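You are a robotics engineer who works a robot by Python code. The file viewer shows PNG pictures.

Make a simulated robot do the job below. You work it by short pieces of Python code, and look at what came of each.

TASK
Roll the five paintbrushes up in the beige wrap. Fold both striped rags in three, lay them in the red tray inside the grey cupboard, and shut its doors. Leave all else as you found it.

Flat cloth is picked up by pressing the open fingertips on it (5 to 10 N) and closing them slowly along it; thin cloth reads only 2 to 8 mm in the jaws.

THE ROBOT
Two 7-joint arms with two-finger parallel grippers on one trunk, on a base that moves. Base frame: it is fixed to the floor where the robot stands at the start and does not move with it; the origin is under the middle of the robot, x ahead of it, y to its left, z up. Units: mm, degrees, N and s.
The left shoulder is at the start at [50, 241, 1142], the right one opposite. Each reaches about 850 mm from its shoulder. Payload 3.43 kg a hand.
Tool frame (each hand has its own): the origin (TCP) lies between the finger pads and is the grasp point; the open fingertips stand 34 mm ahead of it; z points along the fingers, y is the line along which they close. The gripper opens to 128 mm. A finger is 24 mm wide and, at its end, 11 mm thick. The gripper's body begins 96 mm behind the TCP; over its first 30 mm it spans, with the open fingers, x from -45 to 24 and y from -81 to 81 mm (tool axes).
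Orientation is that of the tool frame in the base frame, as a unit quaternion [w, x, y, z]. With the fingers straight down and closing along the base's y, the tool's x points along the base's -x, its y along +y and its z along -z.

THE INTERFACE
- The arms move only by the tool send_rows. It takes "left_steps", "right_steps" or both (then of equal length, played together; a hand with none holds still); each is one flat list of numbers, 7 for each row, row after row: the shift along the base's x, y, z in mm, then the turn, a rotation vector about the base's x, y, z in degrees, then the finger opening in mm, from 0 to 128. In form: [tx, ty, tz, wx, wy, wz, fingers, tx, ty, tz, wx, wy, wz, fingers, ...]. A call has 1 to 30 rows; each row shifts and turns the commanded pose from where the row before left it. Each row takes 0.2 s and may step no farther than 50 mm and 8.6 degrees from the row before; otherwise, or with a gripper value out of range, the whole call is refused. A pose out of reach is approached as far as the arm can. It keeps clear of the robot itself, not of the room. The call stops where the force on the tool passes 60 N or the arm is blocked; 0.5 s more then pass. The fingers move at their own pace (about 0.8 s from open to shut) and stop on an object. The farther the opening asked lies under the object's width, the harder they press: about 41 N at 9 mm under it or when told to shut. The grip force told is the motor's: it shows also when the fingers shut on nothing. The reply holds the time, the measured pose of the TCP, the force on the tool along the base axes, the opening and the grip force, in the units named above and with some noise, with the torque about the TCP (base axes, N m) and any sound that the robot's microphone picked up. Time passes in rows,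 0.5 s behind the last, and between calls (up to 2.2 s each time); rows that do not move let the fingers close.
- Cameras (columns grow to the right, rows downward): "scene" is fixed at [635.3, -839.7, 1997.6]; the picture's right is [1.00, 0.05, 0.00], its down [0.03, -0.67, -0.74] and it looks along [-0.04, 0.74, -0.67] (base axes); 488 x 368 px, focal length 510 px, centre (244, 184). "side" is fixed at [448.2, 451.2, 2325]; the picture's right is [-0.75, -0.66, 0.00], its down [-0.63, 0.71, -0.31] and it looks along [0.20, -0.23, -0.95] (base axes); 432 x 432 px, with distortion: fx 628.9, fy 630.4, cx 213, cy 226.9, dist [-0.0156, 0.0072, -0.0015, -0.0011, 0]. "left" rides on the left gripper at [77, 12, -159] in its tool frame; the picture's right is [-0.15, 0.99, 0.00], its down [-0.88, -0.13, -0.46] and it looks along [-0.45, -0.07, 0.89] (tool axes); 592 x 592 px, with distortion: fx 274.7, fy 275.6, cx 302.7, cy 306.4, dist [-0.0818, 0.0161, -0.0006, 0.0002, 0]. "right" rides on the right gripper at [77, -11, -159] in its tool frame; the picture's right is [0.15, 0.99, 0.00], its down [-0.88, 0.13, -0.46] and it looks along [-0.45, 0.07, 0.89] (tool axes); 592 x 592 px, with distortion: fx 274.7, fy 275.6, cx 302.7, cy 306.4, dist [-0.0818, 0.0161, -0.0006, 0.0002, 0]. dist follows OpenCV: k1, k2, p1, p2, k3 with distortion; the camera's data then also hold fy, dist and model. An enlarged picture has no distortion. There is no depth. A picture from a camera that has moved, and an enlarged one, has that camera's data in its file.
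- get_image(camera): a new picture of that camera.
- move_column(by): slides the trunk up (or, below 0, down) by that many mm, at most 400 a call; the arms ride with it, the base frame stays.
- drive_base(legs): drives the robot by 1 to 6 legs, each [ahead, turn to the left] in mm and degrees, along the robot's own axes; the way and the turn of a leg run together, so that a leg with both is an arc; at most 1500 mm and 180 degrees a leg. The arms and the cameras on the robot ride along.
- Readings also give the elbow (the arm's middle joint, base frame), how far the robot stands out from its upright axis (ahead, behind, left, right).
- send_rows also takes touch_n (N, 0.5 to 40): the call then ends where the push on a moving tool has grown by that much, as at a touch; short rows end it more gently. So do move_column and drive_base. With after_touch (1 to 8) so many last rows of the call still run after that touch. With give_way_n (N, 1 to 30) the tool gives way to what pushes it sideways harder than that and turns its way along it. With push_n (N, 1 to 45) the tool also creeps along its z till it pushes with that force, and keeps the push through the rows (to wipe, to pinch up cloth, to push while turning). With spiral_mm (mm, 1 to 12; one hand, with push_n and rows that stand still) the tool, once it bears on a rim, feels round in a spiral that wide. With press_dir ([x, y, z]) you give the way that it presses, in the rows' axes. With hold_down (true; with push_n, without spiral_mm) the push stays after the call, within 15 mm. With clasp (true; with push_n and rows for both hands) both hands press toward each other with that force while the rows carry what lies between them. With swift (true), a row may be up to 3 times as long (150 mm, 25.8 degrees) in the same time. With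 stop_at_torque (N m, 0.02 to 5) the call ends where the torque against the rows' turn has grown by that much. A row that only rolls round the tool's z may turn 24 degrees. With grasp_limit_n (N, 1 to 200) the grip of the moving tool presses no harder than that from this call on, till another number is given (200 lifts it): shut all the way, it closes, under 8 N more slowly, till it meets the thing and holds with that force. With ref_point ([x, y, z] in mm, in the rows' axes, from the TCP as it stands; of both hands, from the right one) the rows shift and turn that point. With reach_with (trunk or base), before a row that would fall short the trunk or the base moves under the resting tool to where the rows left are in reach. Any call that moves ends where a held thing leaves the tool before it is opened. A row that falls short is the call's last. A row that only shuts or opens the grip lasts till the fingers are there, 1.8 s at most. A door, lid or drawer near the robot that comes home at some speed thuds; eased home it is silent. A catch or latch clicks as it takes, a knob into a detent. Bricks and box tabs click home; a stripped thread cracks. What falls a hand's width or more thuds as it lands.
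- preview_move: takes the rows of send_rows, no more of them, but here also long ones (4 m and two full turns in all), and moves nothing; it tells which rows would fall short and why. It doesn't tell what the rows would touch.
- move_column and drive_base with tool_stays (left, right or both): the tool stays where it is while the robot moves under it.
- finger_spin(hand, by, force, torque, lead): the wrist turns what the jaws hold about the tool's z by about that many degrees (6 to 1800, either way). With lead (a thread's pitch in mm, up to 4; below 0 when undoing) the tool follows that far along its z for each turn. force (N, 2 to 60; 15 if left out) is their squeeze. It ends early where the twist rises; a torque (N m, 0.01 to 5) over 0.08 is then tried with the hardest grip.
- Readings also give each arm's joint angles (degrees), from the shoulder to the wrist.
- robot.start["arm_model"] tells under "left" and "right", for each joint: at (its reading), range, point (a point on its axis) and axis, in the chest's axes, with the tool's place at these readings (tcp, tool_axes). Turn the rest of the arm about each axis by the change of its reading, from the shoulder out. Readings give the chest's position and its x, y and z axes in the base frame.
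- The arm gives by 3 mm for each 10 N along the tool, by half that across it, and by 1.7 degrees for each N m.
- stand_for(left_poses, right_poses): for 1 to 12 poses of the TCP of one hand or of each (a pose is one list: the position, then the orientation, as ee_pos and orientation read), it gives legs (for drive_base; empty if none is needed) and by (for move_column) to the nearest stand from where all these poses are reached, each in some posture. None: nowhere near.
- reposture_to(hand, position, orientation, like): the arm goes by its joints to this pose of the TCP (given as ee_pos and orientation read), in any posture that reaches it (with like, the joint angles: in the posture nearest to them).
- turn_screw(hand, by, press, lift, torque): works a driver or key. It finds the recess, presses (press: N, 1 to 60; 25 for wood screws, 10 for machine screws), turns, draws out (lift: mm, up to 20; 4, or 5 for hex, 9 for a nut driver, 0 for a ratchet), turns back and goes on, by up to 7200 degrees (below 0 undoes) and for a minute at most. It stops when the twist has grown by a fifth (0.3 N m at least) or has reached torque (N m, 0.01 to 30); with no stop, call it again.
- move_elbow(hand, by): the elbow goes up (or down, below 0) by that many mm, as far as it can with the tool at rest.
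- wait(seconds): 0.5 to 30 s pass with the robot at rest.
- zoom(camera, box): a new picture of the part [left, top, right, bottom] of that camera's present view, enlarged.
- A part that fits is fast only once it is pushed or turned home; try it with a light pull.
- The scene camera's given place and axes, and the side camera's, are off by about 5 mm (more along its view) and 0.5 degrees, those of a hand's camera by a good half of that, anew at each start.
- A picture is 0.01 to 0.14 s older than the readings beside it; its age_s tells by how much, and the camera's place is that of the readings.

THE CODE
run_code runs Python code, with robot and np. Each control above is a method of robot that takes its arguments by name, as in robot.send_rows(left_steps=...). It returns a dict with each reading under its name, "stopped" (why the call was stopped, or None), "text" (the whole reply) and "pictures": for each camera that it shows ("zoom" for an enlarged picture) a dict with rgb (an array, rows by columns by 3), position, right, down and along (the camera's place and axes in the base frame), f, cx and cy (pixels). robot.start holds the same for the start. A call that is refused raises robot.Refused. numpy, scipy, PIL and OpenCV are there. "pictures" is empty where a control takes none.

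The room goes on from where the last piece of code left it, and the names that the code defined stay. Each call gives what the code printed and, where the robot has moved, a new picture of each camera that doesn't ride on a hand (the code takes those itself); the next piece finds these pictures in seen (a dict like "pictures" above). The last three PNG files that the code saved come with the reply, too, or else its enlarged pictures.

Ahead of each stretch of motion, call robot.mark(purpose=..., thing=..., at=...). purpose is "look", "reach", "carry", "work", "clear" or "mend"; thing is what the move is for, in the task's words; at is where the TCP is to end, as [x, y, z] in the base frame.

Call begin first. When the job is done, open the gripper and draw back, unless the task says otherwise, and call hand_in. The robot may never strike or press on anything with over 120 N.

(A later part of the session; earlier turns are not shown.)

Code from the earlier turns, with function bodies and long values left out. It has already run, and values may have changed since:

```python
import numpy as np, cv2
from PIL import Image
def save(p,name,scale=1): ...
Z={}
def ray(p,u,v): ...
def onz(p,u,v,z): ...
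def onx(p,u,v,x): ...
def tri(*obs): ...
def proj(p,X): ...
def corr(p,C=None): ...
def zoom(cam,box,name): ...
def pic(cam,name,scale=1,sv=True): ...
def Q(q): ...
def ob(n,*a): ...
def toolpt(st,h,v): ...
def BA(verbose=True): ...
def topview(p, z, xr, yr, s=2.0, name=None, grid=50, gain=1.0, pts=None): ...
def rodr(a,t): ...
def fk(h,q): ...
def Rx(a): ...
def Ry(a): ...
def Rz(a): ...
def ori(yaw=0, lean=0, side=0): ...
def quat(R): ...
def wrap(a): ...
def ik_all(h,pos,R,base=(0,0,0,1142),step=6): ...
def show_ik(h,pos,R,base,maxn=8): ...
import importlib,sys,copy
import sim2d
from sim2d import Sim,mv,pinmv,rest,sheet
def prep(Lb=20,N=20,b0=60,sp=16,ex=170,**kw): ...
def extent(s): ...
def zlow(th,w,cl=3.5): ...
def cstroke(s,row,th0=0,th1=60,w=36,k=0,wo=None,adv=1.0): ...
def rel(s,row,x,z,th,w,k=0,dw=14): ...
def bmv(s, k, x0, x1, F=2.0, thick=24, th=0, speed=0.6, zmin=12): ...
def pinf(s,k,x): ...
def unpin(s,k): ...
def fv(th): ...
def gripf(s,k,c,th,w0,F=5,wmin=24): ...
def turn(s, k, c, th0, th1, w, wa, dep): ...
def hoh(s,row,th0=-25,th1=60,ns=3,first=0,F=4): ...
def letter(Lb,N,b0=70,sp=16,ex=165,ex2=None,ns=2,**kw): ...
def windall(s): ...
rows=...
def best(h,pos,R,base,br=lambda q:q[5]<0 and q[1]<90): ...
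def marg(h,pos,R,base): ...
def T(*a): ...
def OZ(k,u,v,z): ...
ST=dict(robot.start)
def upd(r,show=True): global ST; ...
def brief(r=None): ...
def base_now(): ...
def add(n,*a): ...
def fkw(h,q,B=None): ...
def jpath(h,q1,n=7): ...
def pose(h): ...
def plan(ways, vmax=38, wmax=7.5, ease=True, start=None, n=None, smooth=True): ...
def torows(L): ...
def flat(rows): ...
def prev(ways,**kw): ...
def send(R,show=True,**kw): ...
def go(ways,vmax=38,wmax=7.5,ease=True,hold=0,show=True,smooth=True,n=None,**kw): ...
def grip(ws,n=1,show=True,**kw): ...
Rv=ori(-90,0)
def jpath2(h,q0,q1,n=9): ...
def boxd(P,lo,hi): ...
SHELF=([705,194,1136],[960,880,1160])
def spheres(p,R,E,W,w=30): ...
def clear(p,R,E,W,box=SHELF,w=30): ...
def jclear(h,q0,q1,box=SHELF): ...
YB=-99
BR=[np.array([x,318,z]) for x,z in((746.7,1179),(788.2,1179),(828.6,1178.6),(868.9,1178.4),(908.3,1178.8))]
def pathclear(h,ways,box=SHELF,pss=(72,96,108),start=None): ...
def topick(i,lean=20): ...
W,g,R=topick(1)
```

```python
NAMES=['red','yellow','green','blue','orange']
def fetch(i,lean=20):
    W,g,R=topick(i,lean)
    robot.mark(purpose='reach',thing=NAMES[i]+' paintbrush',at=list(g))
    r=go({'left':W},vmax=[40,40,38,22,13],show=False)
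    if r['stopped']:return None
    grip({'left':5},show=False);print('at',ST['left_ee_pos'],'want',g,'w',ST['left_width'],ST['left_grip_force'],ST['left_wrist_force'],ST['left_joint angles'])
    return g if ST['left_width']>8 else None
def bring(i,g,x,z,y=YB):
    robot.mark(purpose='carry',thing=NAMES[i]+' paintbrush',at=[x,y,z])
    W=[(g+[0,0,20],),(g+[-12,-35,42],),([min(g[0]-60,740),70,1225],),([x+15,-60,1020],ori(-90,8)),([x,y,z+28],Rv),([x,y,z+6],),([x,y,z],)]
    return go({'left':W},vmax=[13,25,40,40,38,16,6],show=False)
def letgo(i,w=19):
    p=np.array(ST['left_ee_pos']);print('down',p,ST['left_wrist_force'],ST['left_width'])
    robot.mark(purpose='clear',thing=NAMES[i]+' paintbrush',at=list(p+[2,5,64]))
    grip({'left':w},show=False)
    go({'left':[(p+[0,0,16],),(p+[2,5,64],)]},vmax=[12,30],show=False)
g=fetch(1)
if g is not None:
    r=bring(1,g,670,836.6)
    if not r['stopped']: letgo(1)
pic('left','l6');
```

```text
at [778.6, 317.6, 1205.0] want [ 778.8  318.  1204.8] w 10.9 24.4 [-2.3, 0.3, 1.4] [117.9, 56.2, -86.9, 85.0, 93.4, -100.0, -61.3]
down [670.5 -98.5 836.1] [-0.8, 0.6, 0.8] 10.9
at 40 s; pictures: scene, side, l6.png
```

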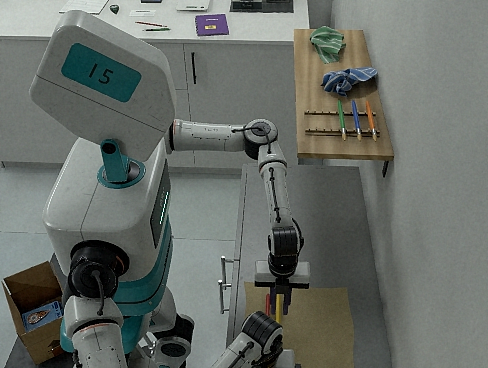

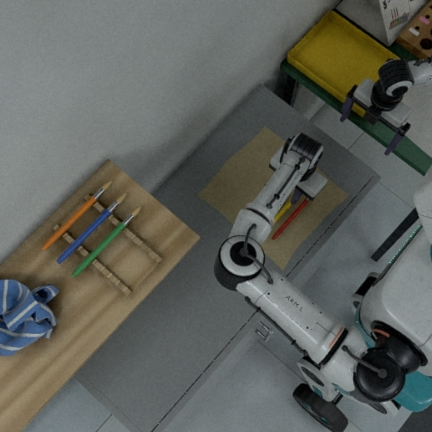

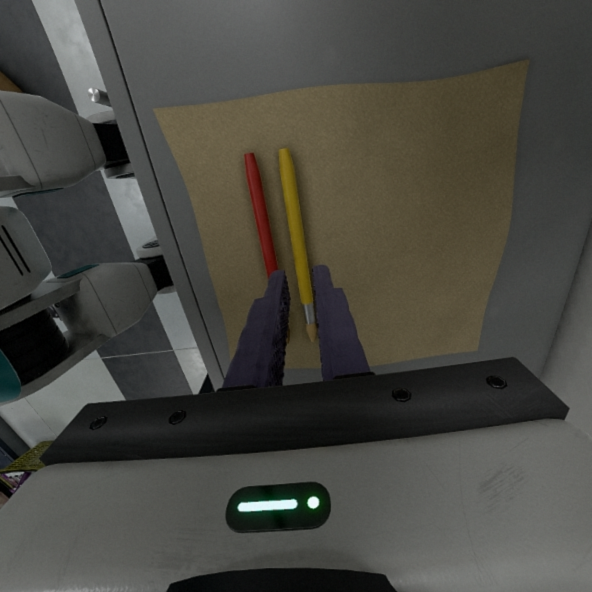

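```python
g=fetch(2)
if g is not None:
    r=bring(2,g,696,836.6)
    if not r['stopped']: letgo(2)
p=pic('left','l7');topview(p,808,(560,760),(-250,70),3,'t1',gain=1.3);
```

```text
at [819.9, 317.3, 1204.4] want [ 819.2  318.  1204.4] w 10.9 24.4 [-0.5, 0.6, 0.0] [116.2, 50.2, -88.6, 74.5, 92.3, -97.0, -66.2]
down [695.5 -98.3 836.5] [-0.5, 1.6, -0.4] 10.9
at 53 s; pictures: scene, side, l7.png, t1.png
```

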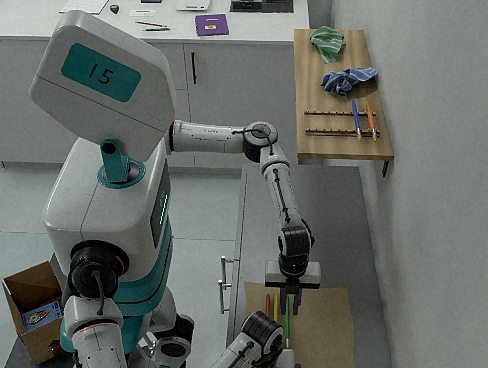

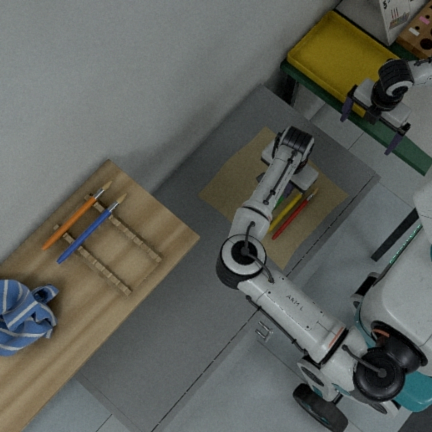

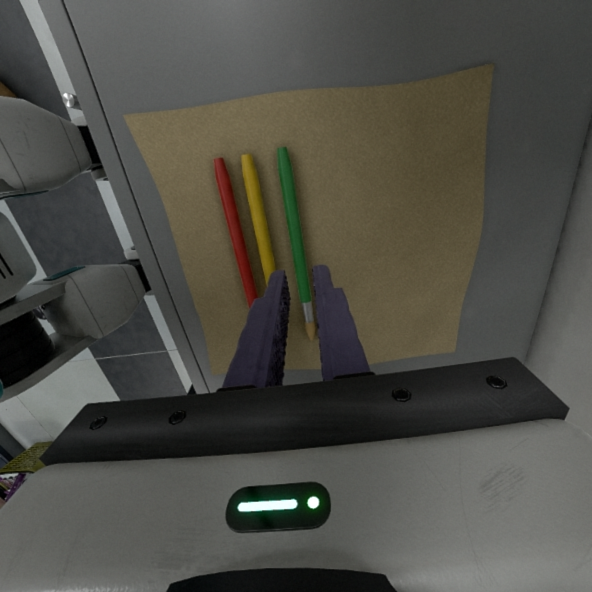

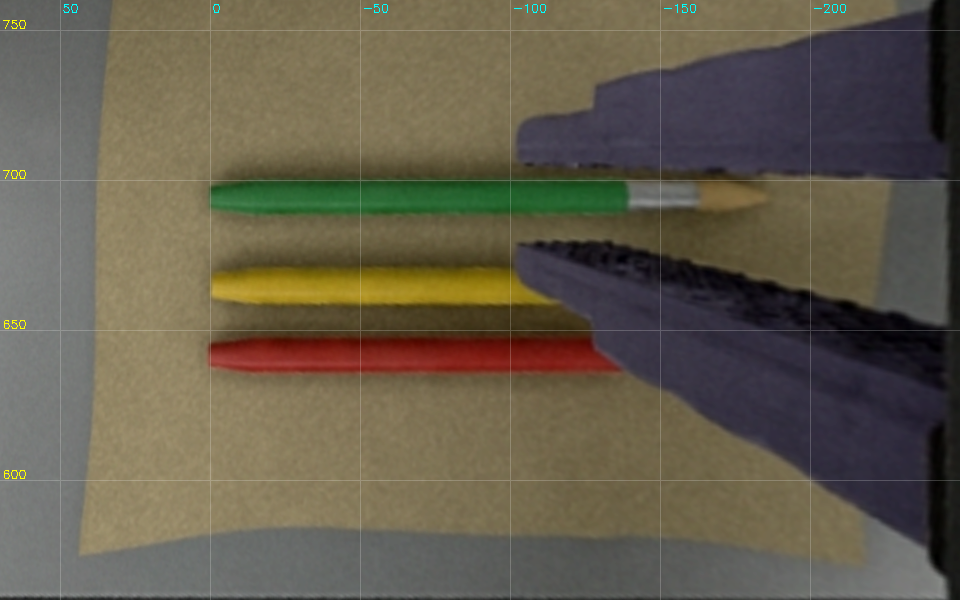

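```python
g=fetch(3)
if g is not None:
    r=bring(3,g,680.5,849)
    if not r['stopped']: letgo(3,17)
p=pic('left','l8');topview(p,808,(560,760),(-250,70),3,'t1',gain=1.3);
W,g,R=topick(4,24);prev({'left':W});print(g)
for q,Rr in [(w[0],R) for w in W[1:]]:
    b=best('left',q,Rr,base_now());C,rr=spheres(np.array(q),Rr,b['E'],b['W'],24);print('wall clearance',(954-C[:,0]-rr).min(),(q+Rr@[0,81,-96])[0],(q+Rr@[0,-81,-96])[0])
```

```text
at [860.0, 318.3, 1203.5] want [ 859.5  318.  1204.2] w 10.9 24.5 [-2.0, -0.6, 1.1] [114.6, 42.9, -89.3, 61.2, 91.4, -95.1, -72.1]
down [680.4 -99.3 848.9] [-1.8, 0.3, 1.0] 10.9
preview 19 rows: every row is in reach
[ 897.1  318.  1203.9]
wall clearance 61.85266909791335 887.0652066491893 739.0708425110879
wall clearance 33.93560810709698 914.9822676400057 766.9879035019043
wall clearance 27.021085174808377 921.8967905722943 773.9024264341929
wall clearance 16.85266909791335 932.0652066491893 784.0708425110879
at 66 s; pictures: scene, side, l8.png, t1.png
```

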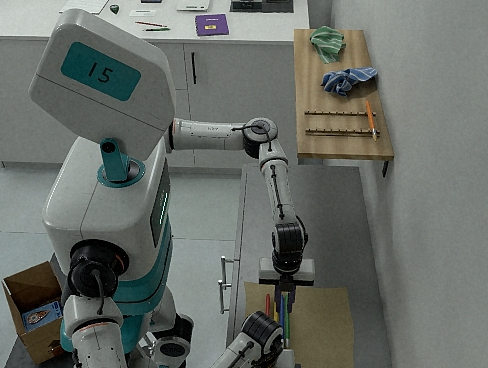

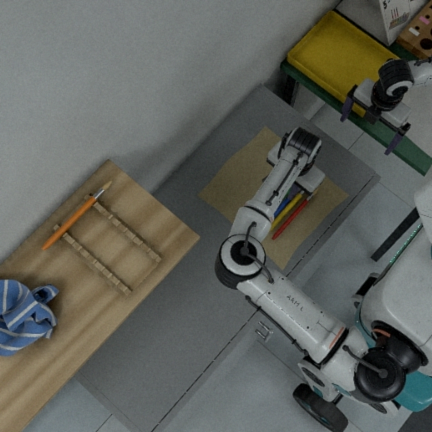

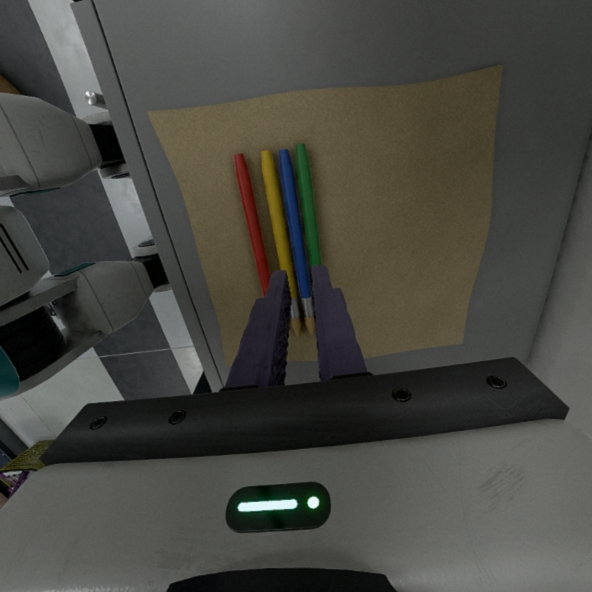

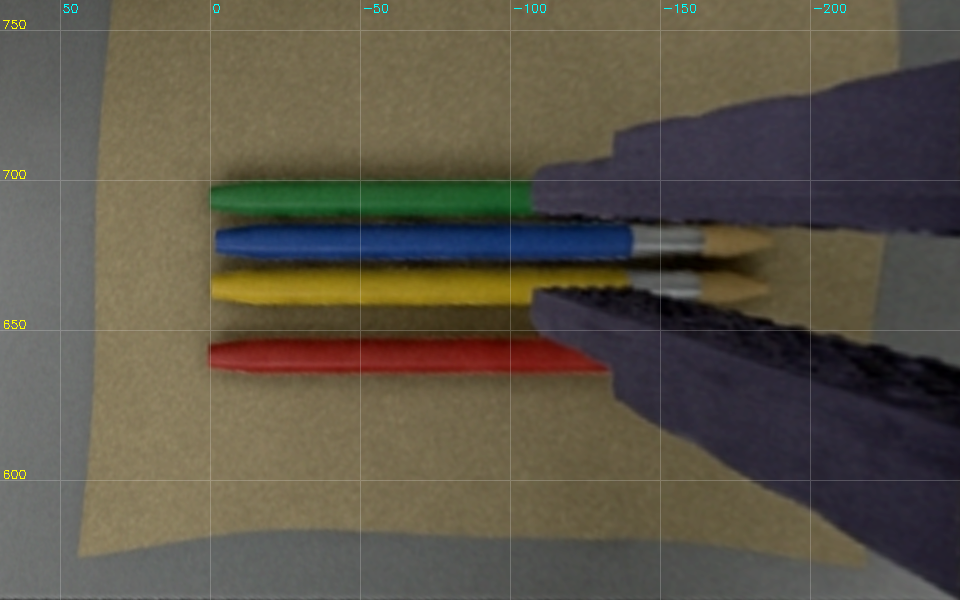

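```python
g=fetch(4,23)
if g is not None:
    r=bring(4,g,673.3,849)
    if not r['stopped']: letgo(4,17)
p=pic('left','l9');topview(p,808,(560,760),(-250,70),3,'t1',gain=1.3);pic('right','r9');
```

```text
at [897.4, 318.4, 1204.2] want [ 897.6  318.  1204.1] w 10.9 24.6 [-2.1, 0.2, 1.5] [113.1, 37.2, -88.2, 51.0, 88.9, -91.6, -77.0]
down [673.7 -99.3 848. ] [-2.0, 0.2, 0.4] 10.9
at 79 s; pictures: scene, side, l9.png, t1.png, r9.png
```

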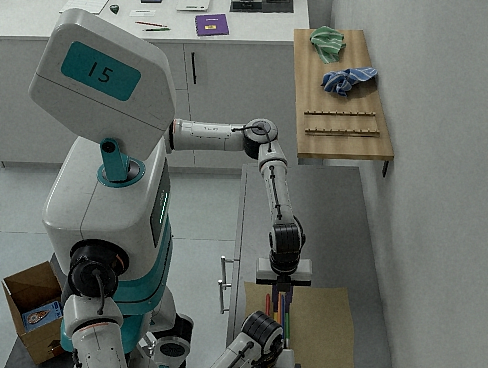

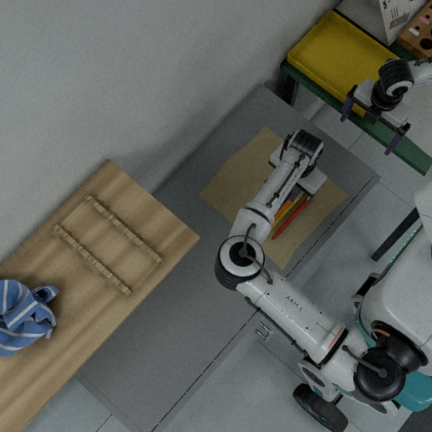

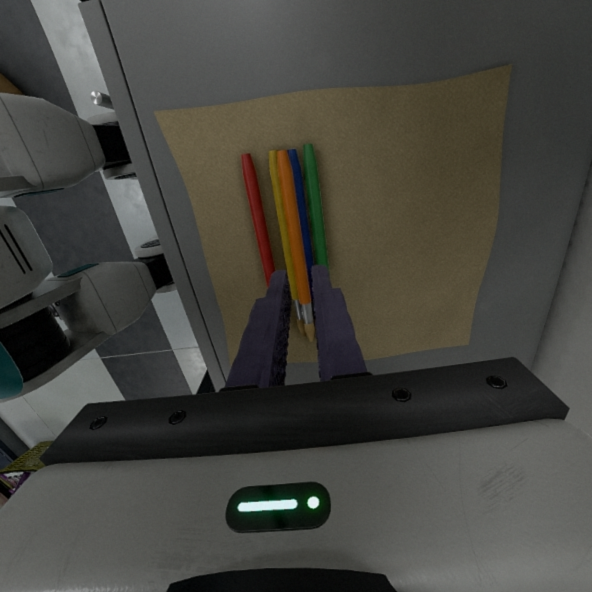

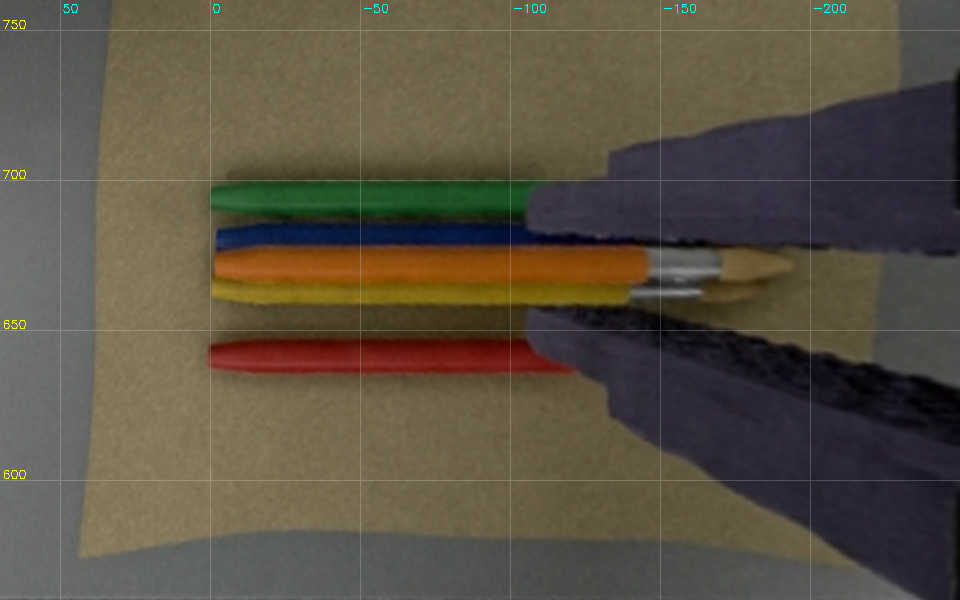

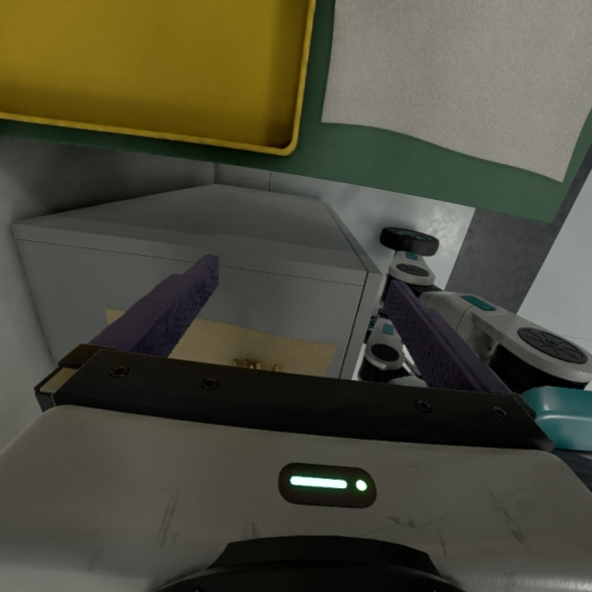

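```python
src2=open('sim2d.py').read().replace("eps=0.004","eps=0.004;T3=np.zeros((5,s.nd));T3[np.arange(5),s.nd-5+np.arange(5)]=s.R;T=np.r_[T,T3];F=np.r_[F,np.full(5,0.012)];u0=np.r_[u0,np.zeros(5)]")
open('sim2d.py','w').write(src2);importlib.reload(sim2d)
from sim2d import Sim,mv,pinmv,rest,sheet
def real(Lb,N,**kw):
    s=Sim(L=289,Lb=Lb,N=N,R=6,bx=(64,87,94.5,102,116),mu_b=0.9,**kw);s.x[2*s.n+5]+=9.4;rest(s,15);return s
def flap1(s,row,op=30,xe=125,ze=32,th=35):
    c=9+op/2;s.hand(0,(c,20),0,op);s.tele(0)
    mv(s,0,[(c,20,0,op),(c,0,0,op),(9+op-2,0,0,4),(9+op-2,0,0,-4)],speed=.4);row.append(s.draw('pinch',60))
    c=9+op-2
    mv(s,0,[(c,0,0,-4),(c+3,18,0,-4),(65,42,10,-4),(90,48,25,-4)]);row.append(s.draw('lift',90))
    mv(s,0,[(90,48,25,-4),(xe,ze,th,-4)]);row.append(s.draw('over',100))
    mv(s,0,[(xe,ze,th,-4),(xe+8,ze-6,th,16)]);row.append(s.draw('open',100))
    mv(s,0,[(xe+8,ze-6,th,16),(xe+40,ze-12,th,16),(xe+65,ze-10,th,16),(xe+75,ze+30,th,16)]);s.away(0);rest(s);row.append(s.draw('wiped',100))
rows=[];F1={}
for Lb,N in((10,24),(15,14),(22,20),(30,16)):
  for xe,ze in((105,36),(122,30)):
    s=real(Lb,N);row=[];flap1(s,row,xe=xe,ze=ze);rows.append(row);F1[Lb,xe]=s
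Image.fromarray(sheet(rows)).save('sim.png')
```

```text
Traceback (most recent call last):
  File "code40", line 3, in <module>
    open('sim2d.py','w').write(src2);importlib.reload(sim2d)
                                     ~~~~~~~~~~~~~~~~^^^^^^^
ImportError: module sim2d not in sys.modules
at 79 s; pictures: none, as the robot has not moved
```

```python
exec(open('sim2d.py').read())
def real(Lb,N,**kw):
    s=Sim(L=289,Lb=Lb,N=N,R=6,bx=(64,87,94.5,102,116),mu_b=0.9,**kw);s.x[2*s.n+5]+=9.4;rest(s,15);return s
def flap1(s,row,op=30,xe=125,ze=32,th=35):
    c=9+op/2;s.hand(0,(c,20),0,op);s.tele(0)
    mv(s,0,[(c,20,0,op),(c,0,0,op),(9+op-2,0,0,4),(9+op-2,0,0,-4)],speed=.4);row.append(s.draw('pinch',60))
    c=9+op-2
    mv(s,0,[(c,0,0,-4),(c+3,18,0,-4),(65,42,10,-4),(90,48,25,-4)]);row.append(s.draw('lift',90))
    mv(s,0,[(90,48,25,-4),(xe,ze,th,-4)]);row.append(s.draw('over',100))
    mv(s,0,[(xe,ze,th,-4),(xe+8,ze-6,th,16)]);row.append(s.draw('open',100))
    mv(s,0,[(xe+8,ze-6,th,16),(xe+40,ze-12,th,16),(xe+65,ze-10,th,16),(xe+75,ze+30,th,16)]);s.away(0);rest(s);row.append(s.draw('wiped',100))
rows=[];F1={}
for Lb,N in((10,24),(15,14),(22,20),(30,16)):
  for xe,ze in((105,36),(122,30)):
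    s=real(Lb,N);row=[];flap1(s,row,xe=xe,ze=ze);rows.append(row);F1[Lb,xe]=s
Image.fromarray(sheet(rows)).save('sim.png')
```

```text
at 79 s; pictures: sim.png
```

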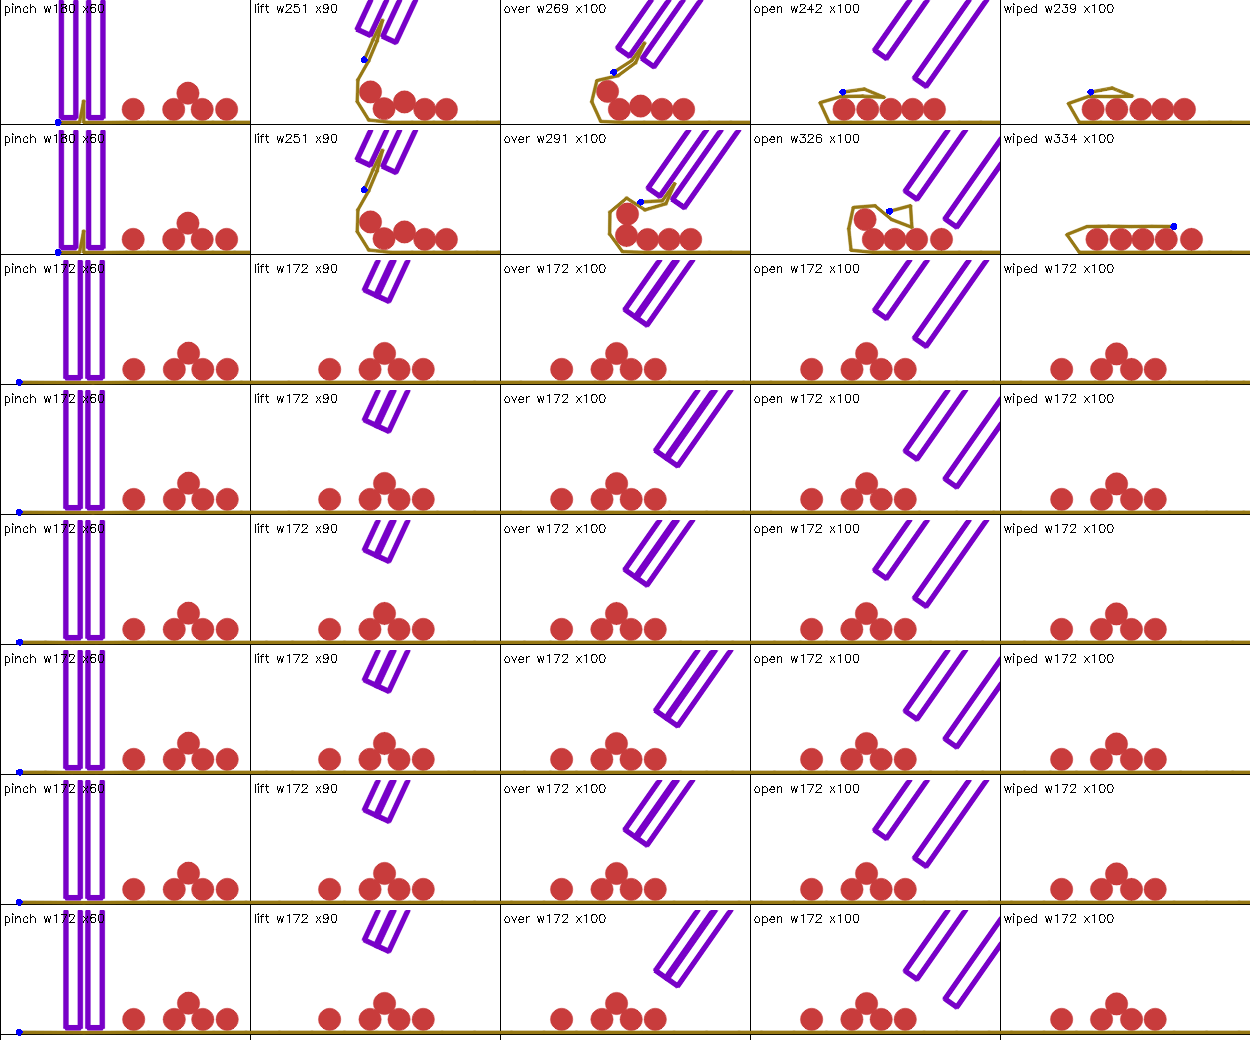

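```python
zoom('scene',[315,58,385,105],'a');zoom('scene',[298,20,358,68],'b');zoom('side',[0,272,90,362],'c')
for n in 'abc':save(Z[n],n+'.png',1.6)
```

```text
at 79 s; pictures: a.png, b.png, c.png
```

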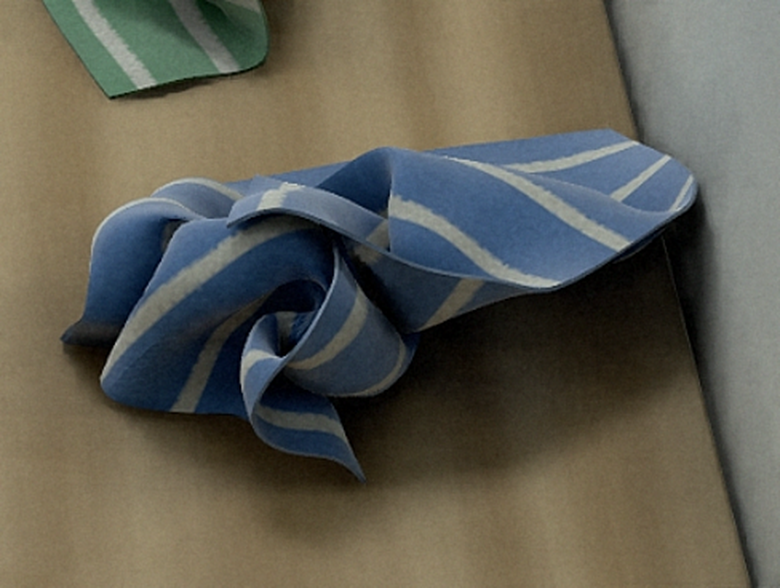

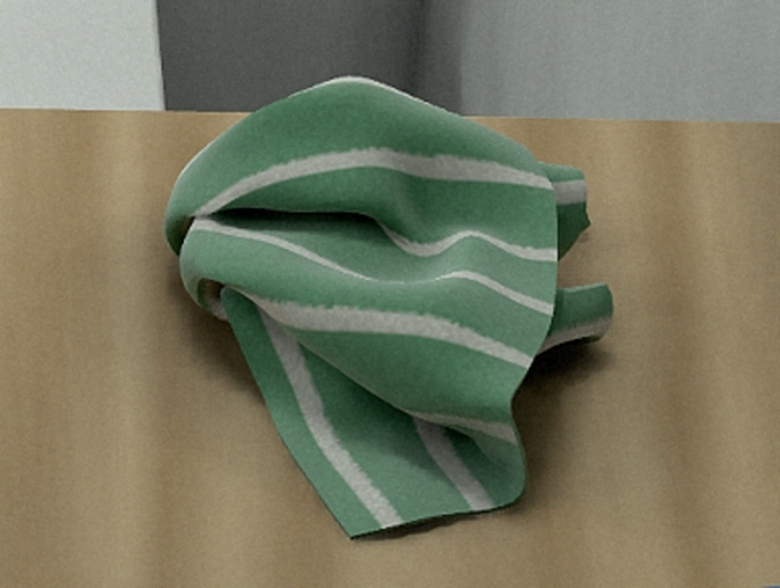

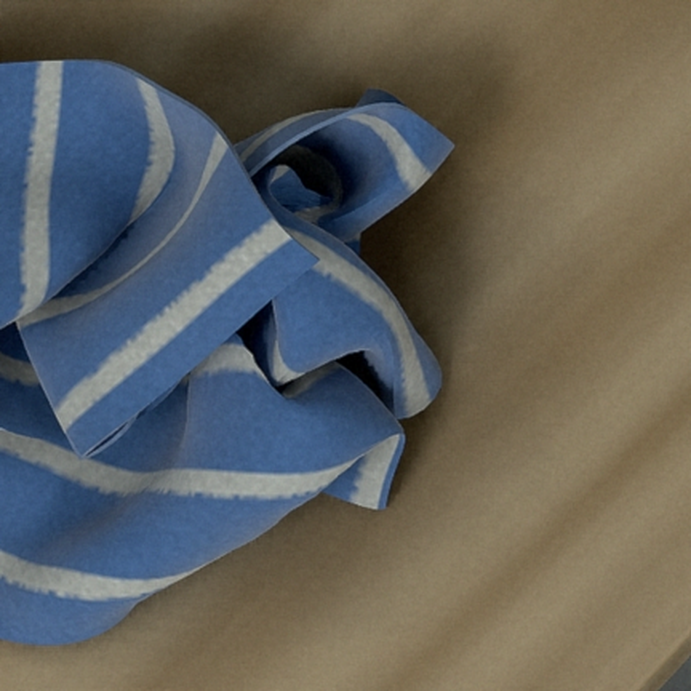

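```python
RL=lambda l=0:ori(-90,l)
RR=lambda l=0:ori(90,l)
for u,v in((161,140),(178,220),(203,300),(214,340)):print(OZ('l9',u,v,802))
topview(Z['l9'],802,(550,660),(-250,70),3,'t1',gain=1.3,grid=10)
YL,YR=-18,-168
W={'left':[([615,YL,880],RL(),38),([604,YL,858],),([604,YL,843],),([608,YL,839],None,46)],
   'right':[([605,YR-15,885],RR(),38),([601,YR,858],),([601,YR,843],),([605,YR,839],None,46)]}
prev(W);
```

```text
[571.   23.5 802. ]
[564.1 -43.8 802. ]
[ 562.8 -128.9  802. ]
[ 559.7 -180.7  802. ]
preview 7 rows: every row is in reach
at 79 s; pictures: scene, side, t1.png
```

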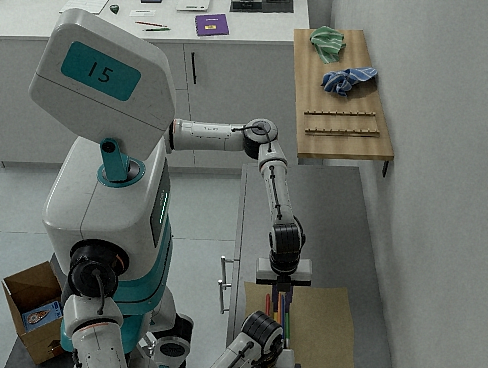

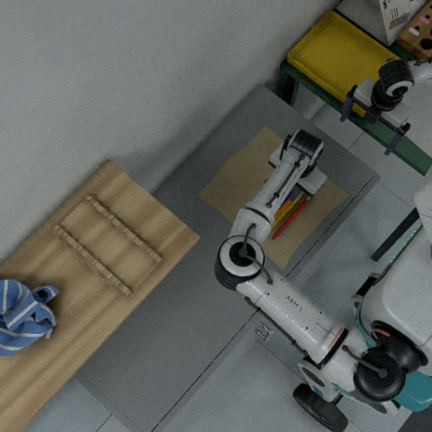

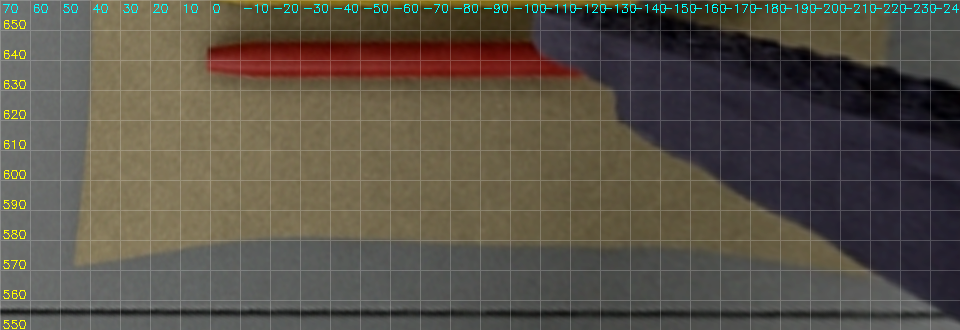

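```python
robot.mark(purpose='reach',thing='beige wrap',at=[608,YL,836])
r=go({'left':[([615,YL,890],RL(),38),([604,YL,862],)],'right':[([605,YR-15,890],RR(),38),([601,YR,862],)]},vmax=[30,16],show=False)
print(ST['left_width'],ST['right_width'])
r=go({'left':[([604,YL,843],),([608,YL,838],None,46)],'right':[([601,YR,843],),([605,YR,838],None,46)]},vmax=[10,3],show=False)
r=grip({'left':46,'right':46},n=3,push_n=7)
pic('left','l10');pic('right','r10');
```

```text
36.7 37.7
left [608.4, -18.0, 834.9] F [-1.7, 3.7, 8.8] w 44.9 g 0.0 q [84, 17, -108, 106, 78, -73, 2] E [598.0, 268.0, 1162.0]
right [604.6, -168.3, 835.6] F [0.8, -0.8, 5.0] w 44.5 g 0.0 q [59, 37, -81, 118, 64, -92, -12] E [528.0, -460.0, 1071.0]
base [252.6, -46.9, 0.5] chest [250.4, -48.1, 1201.4] t 83.8
at 84 s; pictures: scene, side, l10.png, r10.png
```

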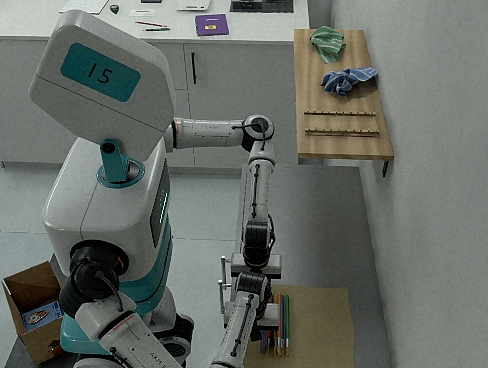

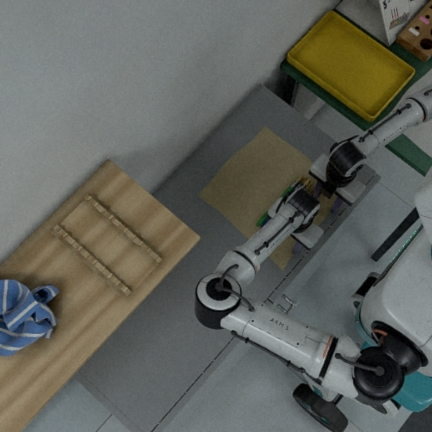

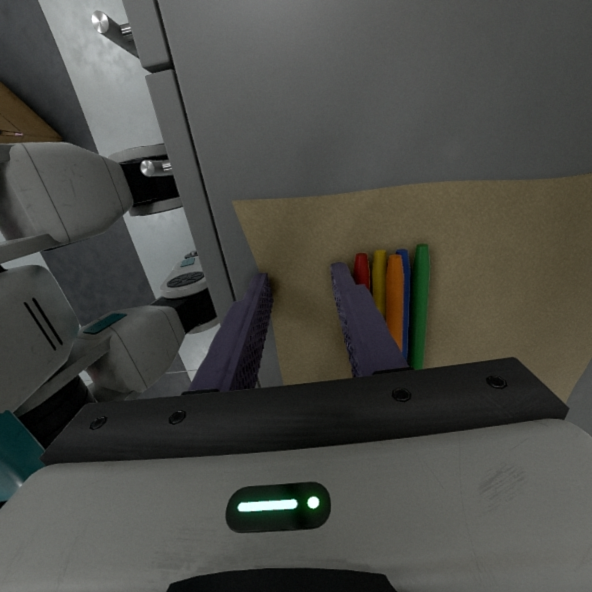

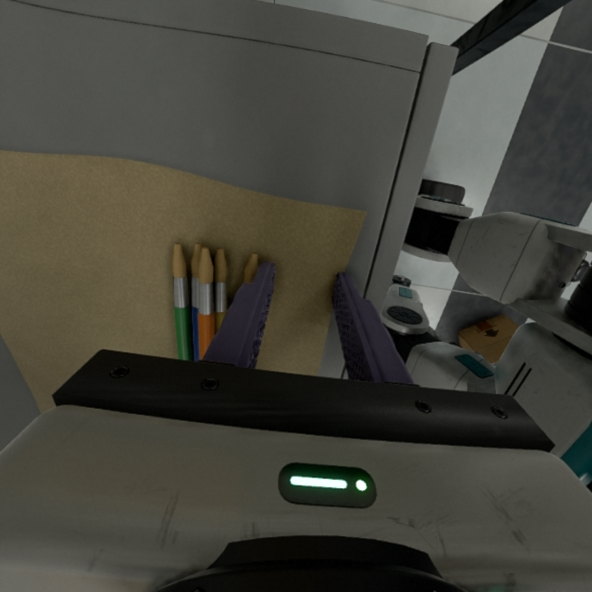

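```python
robot.mark(purpose='work',thing='beige wrap',at=[624,YL,835])
ws=[41,36,31,26,21,16,10,4,0,0,0];dx=[0,2,2,2,2,2,2,2,2,0,0]
rows=[[d,0,0,0,0,0,w] for d,w in zip(dx,ws)]
r=send({'left':rows,'right':rows},push_n=7)
zoom('left',[190,170,450,400],'a');zoom('right',[160,170,420,400],'b');
```

```text
left [623.9, -18.7, 834.9] F [-3.1, 0.8, 6.8] w 7.1 g 10.2 q [84, 16, -107, 103, 80, -73, -2] E [599.0, 266.0, 1161.0]
right [620.6, -167.6, 835.7] F [-1.1, -1.0, 6.8] w 2.0 g 40.6 q [60, 36, -81, 114, 64, -91, -14] E [532.0, -455.0, 1072.0]
base [252.6, -46.9, 0.5] chest [250.4, -48.2, 1201.2] t 87.1
at 88 s; pictures: scene, side, a.png, b.png
```

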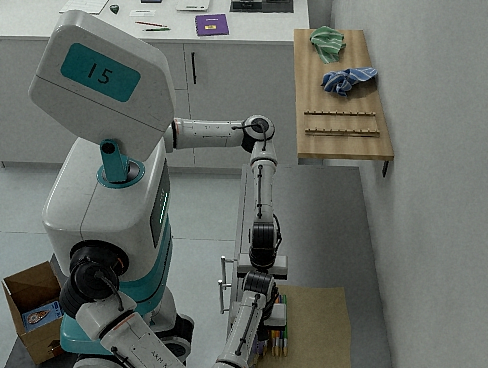

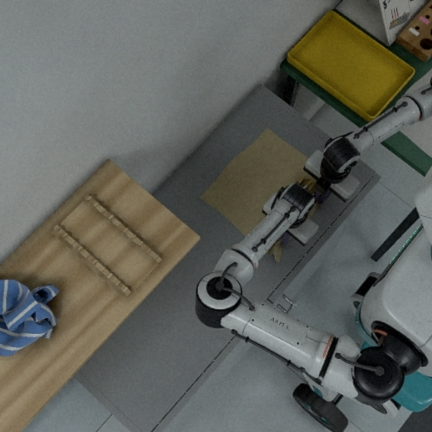

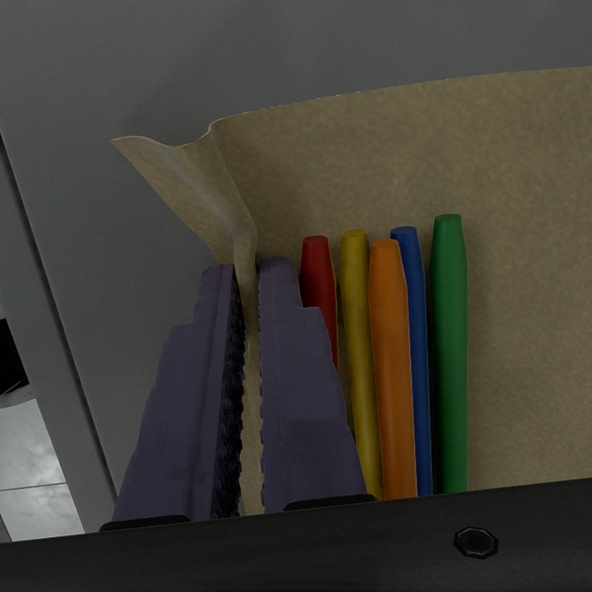

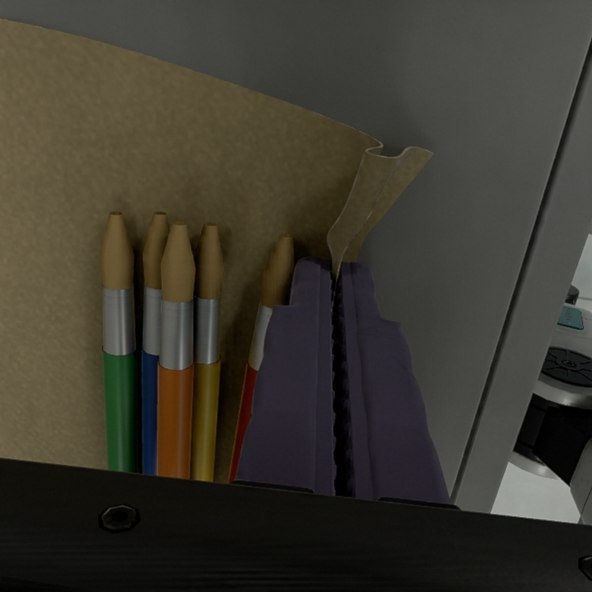

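```python
ZT=801.3
def tipw(x,y,z,R,w=None): return (np.array([x,y,z],float)-R[:,2]*34,R,w)
def both(L): return {'left':[tipw(x+1.5,YL,ZT+z,RL(l),w) for x,z,l,w in L],'right':[tipw(x-1.5,YR,ZT+z,RR(l),w) for x,z,l,w in L]}
W=both([(624,14,0,0),(640,34,-6,0),(662,42,-15,0)])
prev(both([(624,14,0,0),(640,34,-6,0),(662,42,-15,0),(695,32,-28,0),(740,25,-25,16)]))
r=go(W,vmax=8,wmax=4)
zoom('left',[170,130,470,400],'a');zoom('right',[140,130,440,400],'b');
```

```text
preview 7 rows: every row is in reach
left [672.9, -17.4, 873.5] F [-1.9, 0.6, -0.9] w 7.1 g 10.2 q [83, 13, -99, 80, 100, -84, -25] E [603.0, 248.0, 1163.0]
right [669.1, -168.4, 873.3] F [-1.2, 2.4, 0.4] w 2.0 g 41.1 q [66, 29, -75, 91, 82, -100, -29] E [564.0, -419.0, 1092.0]
base [252.6, -46.9, 0.5] chest [251.4, -48.3, 1201.1] t 92.2
at 93 s; pictures: scene, side, a.png, b.png
```

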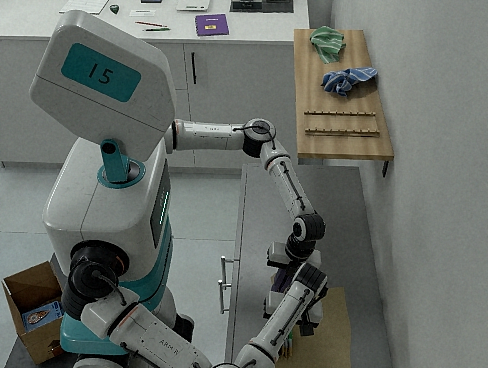

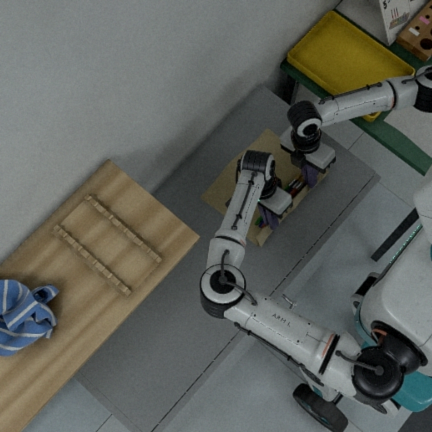

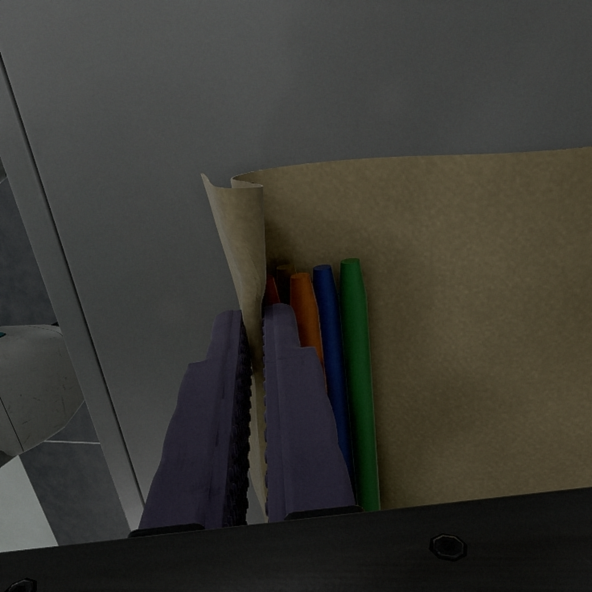

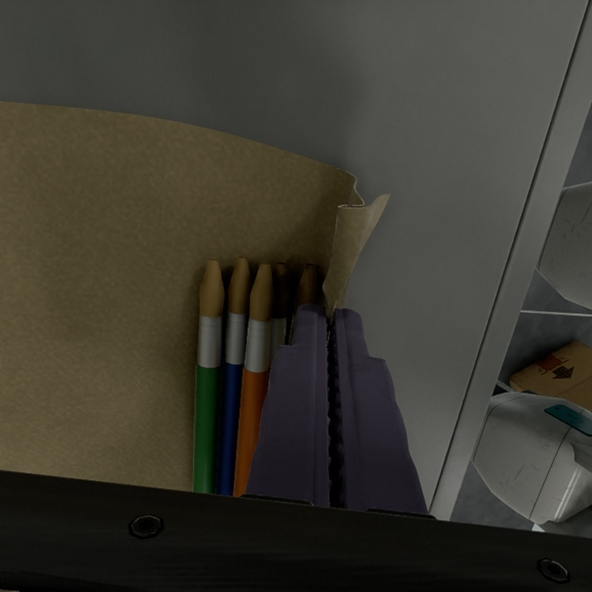

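```python
Z['la']=Z['a'];Z['rb']=Z['b']
for n,(u,v) in dict(green=(350,260),blue=(323,267),yellow=(284,267)).items():print(n,OZ('la',u,v,808))
print('orange',OZ('la',300,273,817),'red',OZ('la',270,278,815),OZ('la',270,278,822))
for n,(u,v) in dict(green=(213,260),blue=(241,259),yellow=(281,263)).items():print(n,OZ('rb',u,v,807))
print('orange',OZ('rb',264,265,817),'red',OZ('rb',311,266,810),OZ('rb',311,266,818))
print('foot',OZ('la',232,178,808),OZ('rb',356,178,808))
zoom('scene',[255,318,325,368],'a');zoom('side',[240,170,330,260],'b');
```

```text
green [697.2   0.5 808. ]
blue [685.7  -1.7 808. ]
yellow [668.9  -0.5 808. ]
orange [677.6  -0.9 817. ] red [664.   -2.8 815. ] [666.1  -0.7 822. ]
green [ 706.2 -188.5  807. ]
blue [ 694.7 -189.9  807. ]
yellow [ 677.5 -189.6  807. ]
orange [ 686.6 -190.8  817. ] red [ 664.8 -190.1  810. ] [ 667.1 -192.3  818. ]
foot [651.9  37.7 808. ] [ 650.5 -227.6  808. ]
at 94 s; pictures: a.png, b.png
```

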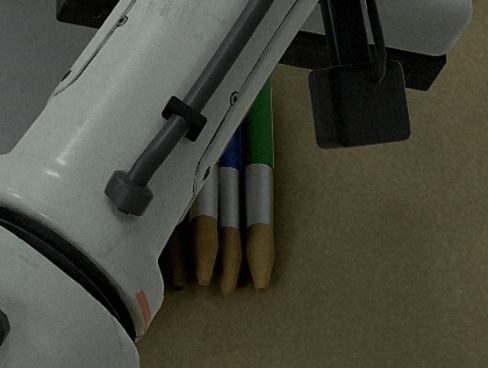

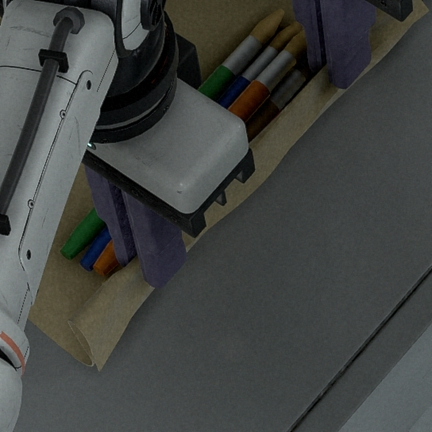

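```python
r=go(both([(684,39,-23,0),(703,32,-28,0)]),vmax=7,wmax=4)
zoom('left',[170,130,470,400],'a');zoom('right',[140,130,440,400],'b');zoom('scene',[255,318,325,368],'c');
```

```text
left [719.6, -18.1, 863.0] F [-1.2, 1.0, -1.0] w 6.8 g 9.0 q [79, -2, -97, 40, 106, -98, -48] E [602.0, 165.0, 1139.0]
right [717.7, -168.5, 863.4] F [-0.1, 1.9, 1.1] w 2.0 g 40.9 q [69, 15, -76, 58, 88, -107, -47] E [589.9, -350.0, 1098.0]
base [252.6, -46.9, 0.5] chest [251.1, -48.3, 1201.1] t 95.9
at 96 s; pictures: scene, side, a.png, b.png, c.png
```

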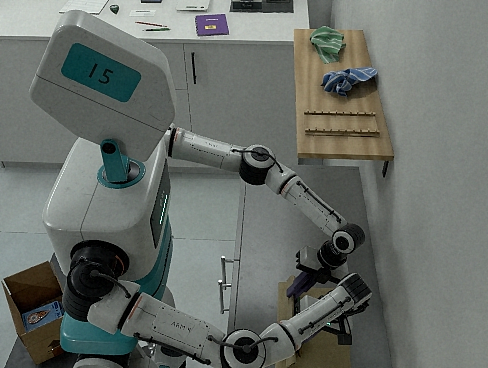

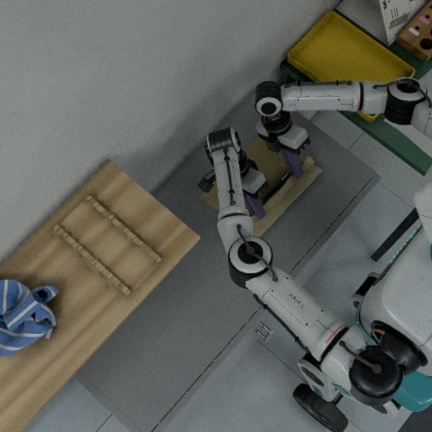

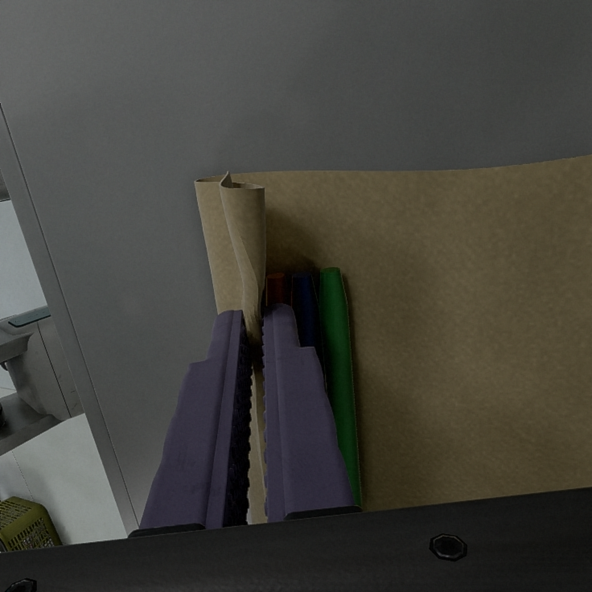

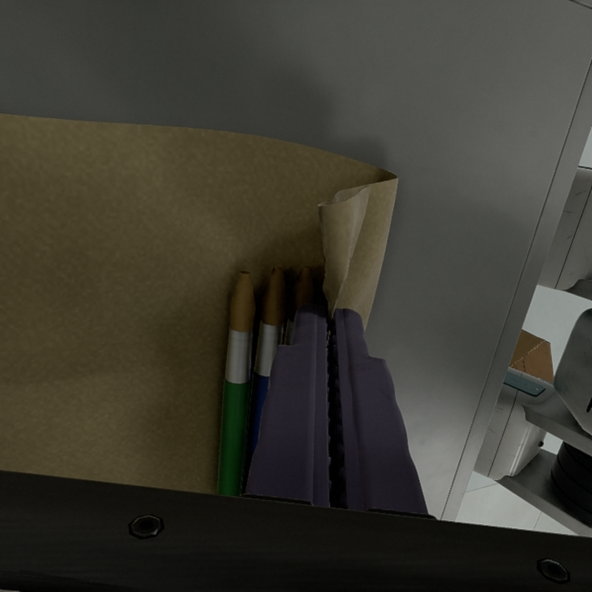

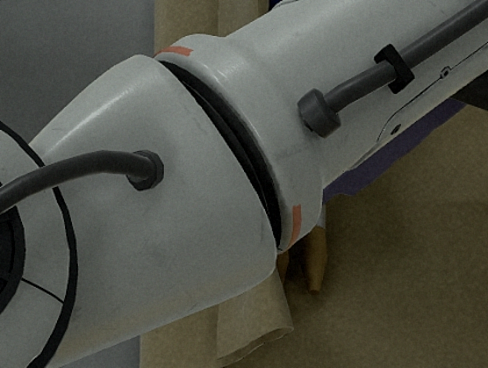

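```python
print('green',OZ('a',330,268,808),OZ('b',245,272,807),OZ('c',314,293,807))
print('blue',OZ('a',302,272,808),OZ('b',277,268,807))
print('third',OZ('a',278,273,808),OZ('b',306,268,807))
print('back',OZ('a',195,181,812),OZ('b',398,179,812))
print('pleat top',OZ('a',266,188,838),OZ('b',319,207,838))
pic('left','l11');pic('right','r11');zoom('side',[220,140,340,260],'c');
```

```text
green [725.6   1.4 808. ] [ 730.4 -188.9  807. ] [ 727.4 -186.1  807. ]
blue [713.3  -0.3 808. ] [ 716.7 -190.6  807. ]
third [702.2  -0.8 808. ] [ 703.4 -190.7  807. ]
back [671.9  38.7 812. ] [ 669.1 -229.9  812. ]
pleat top [718.   37.2 838. ] [ 718.3 -221.   838. ]
at 96 s; pictures: l11.png, r11.png, c.png
```

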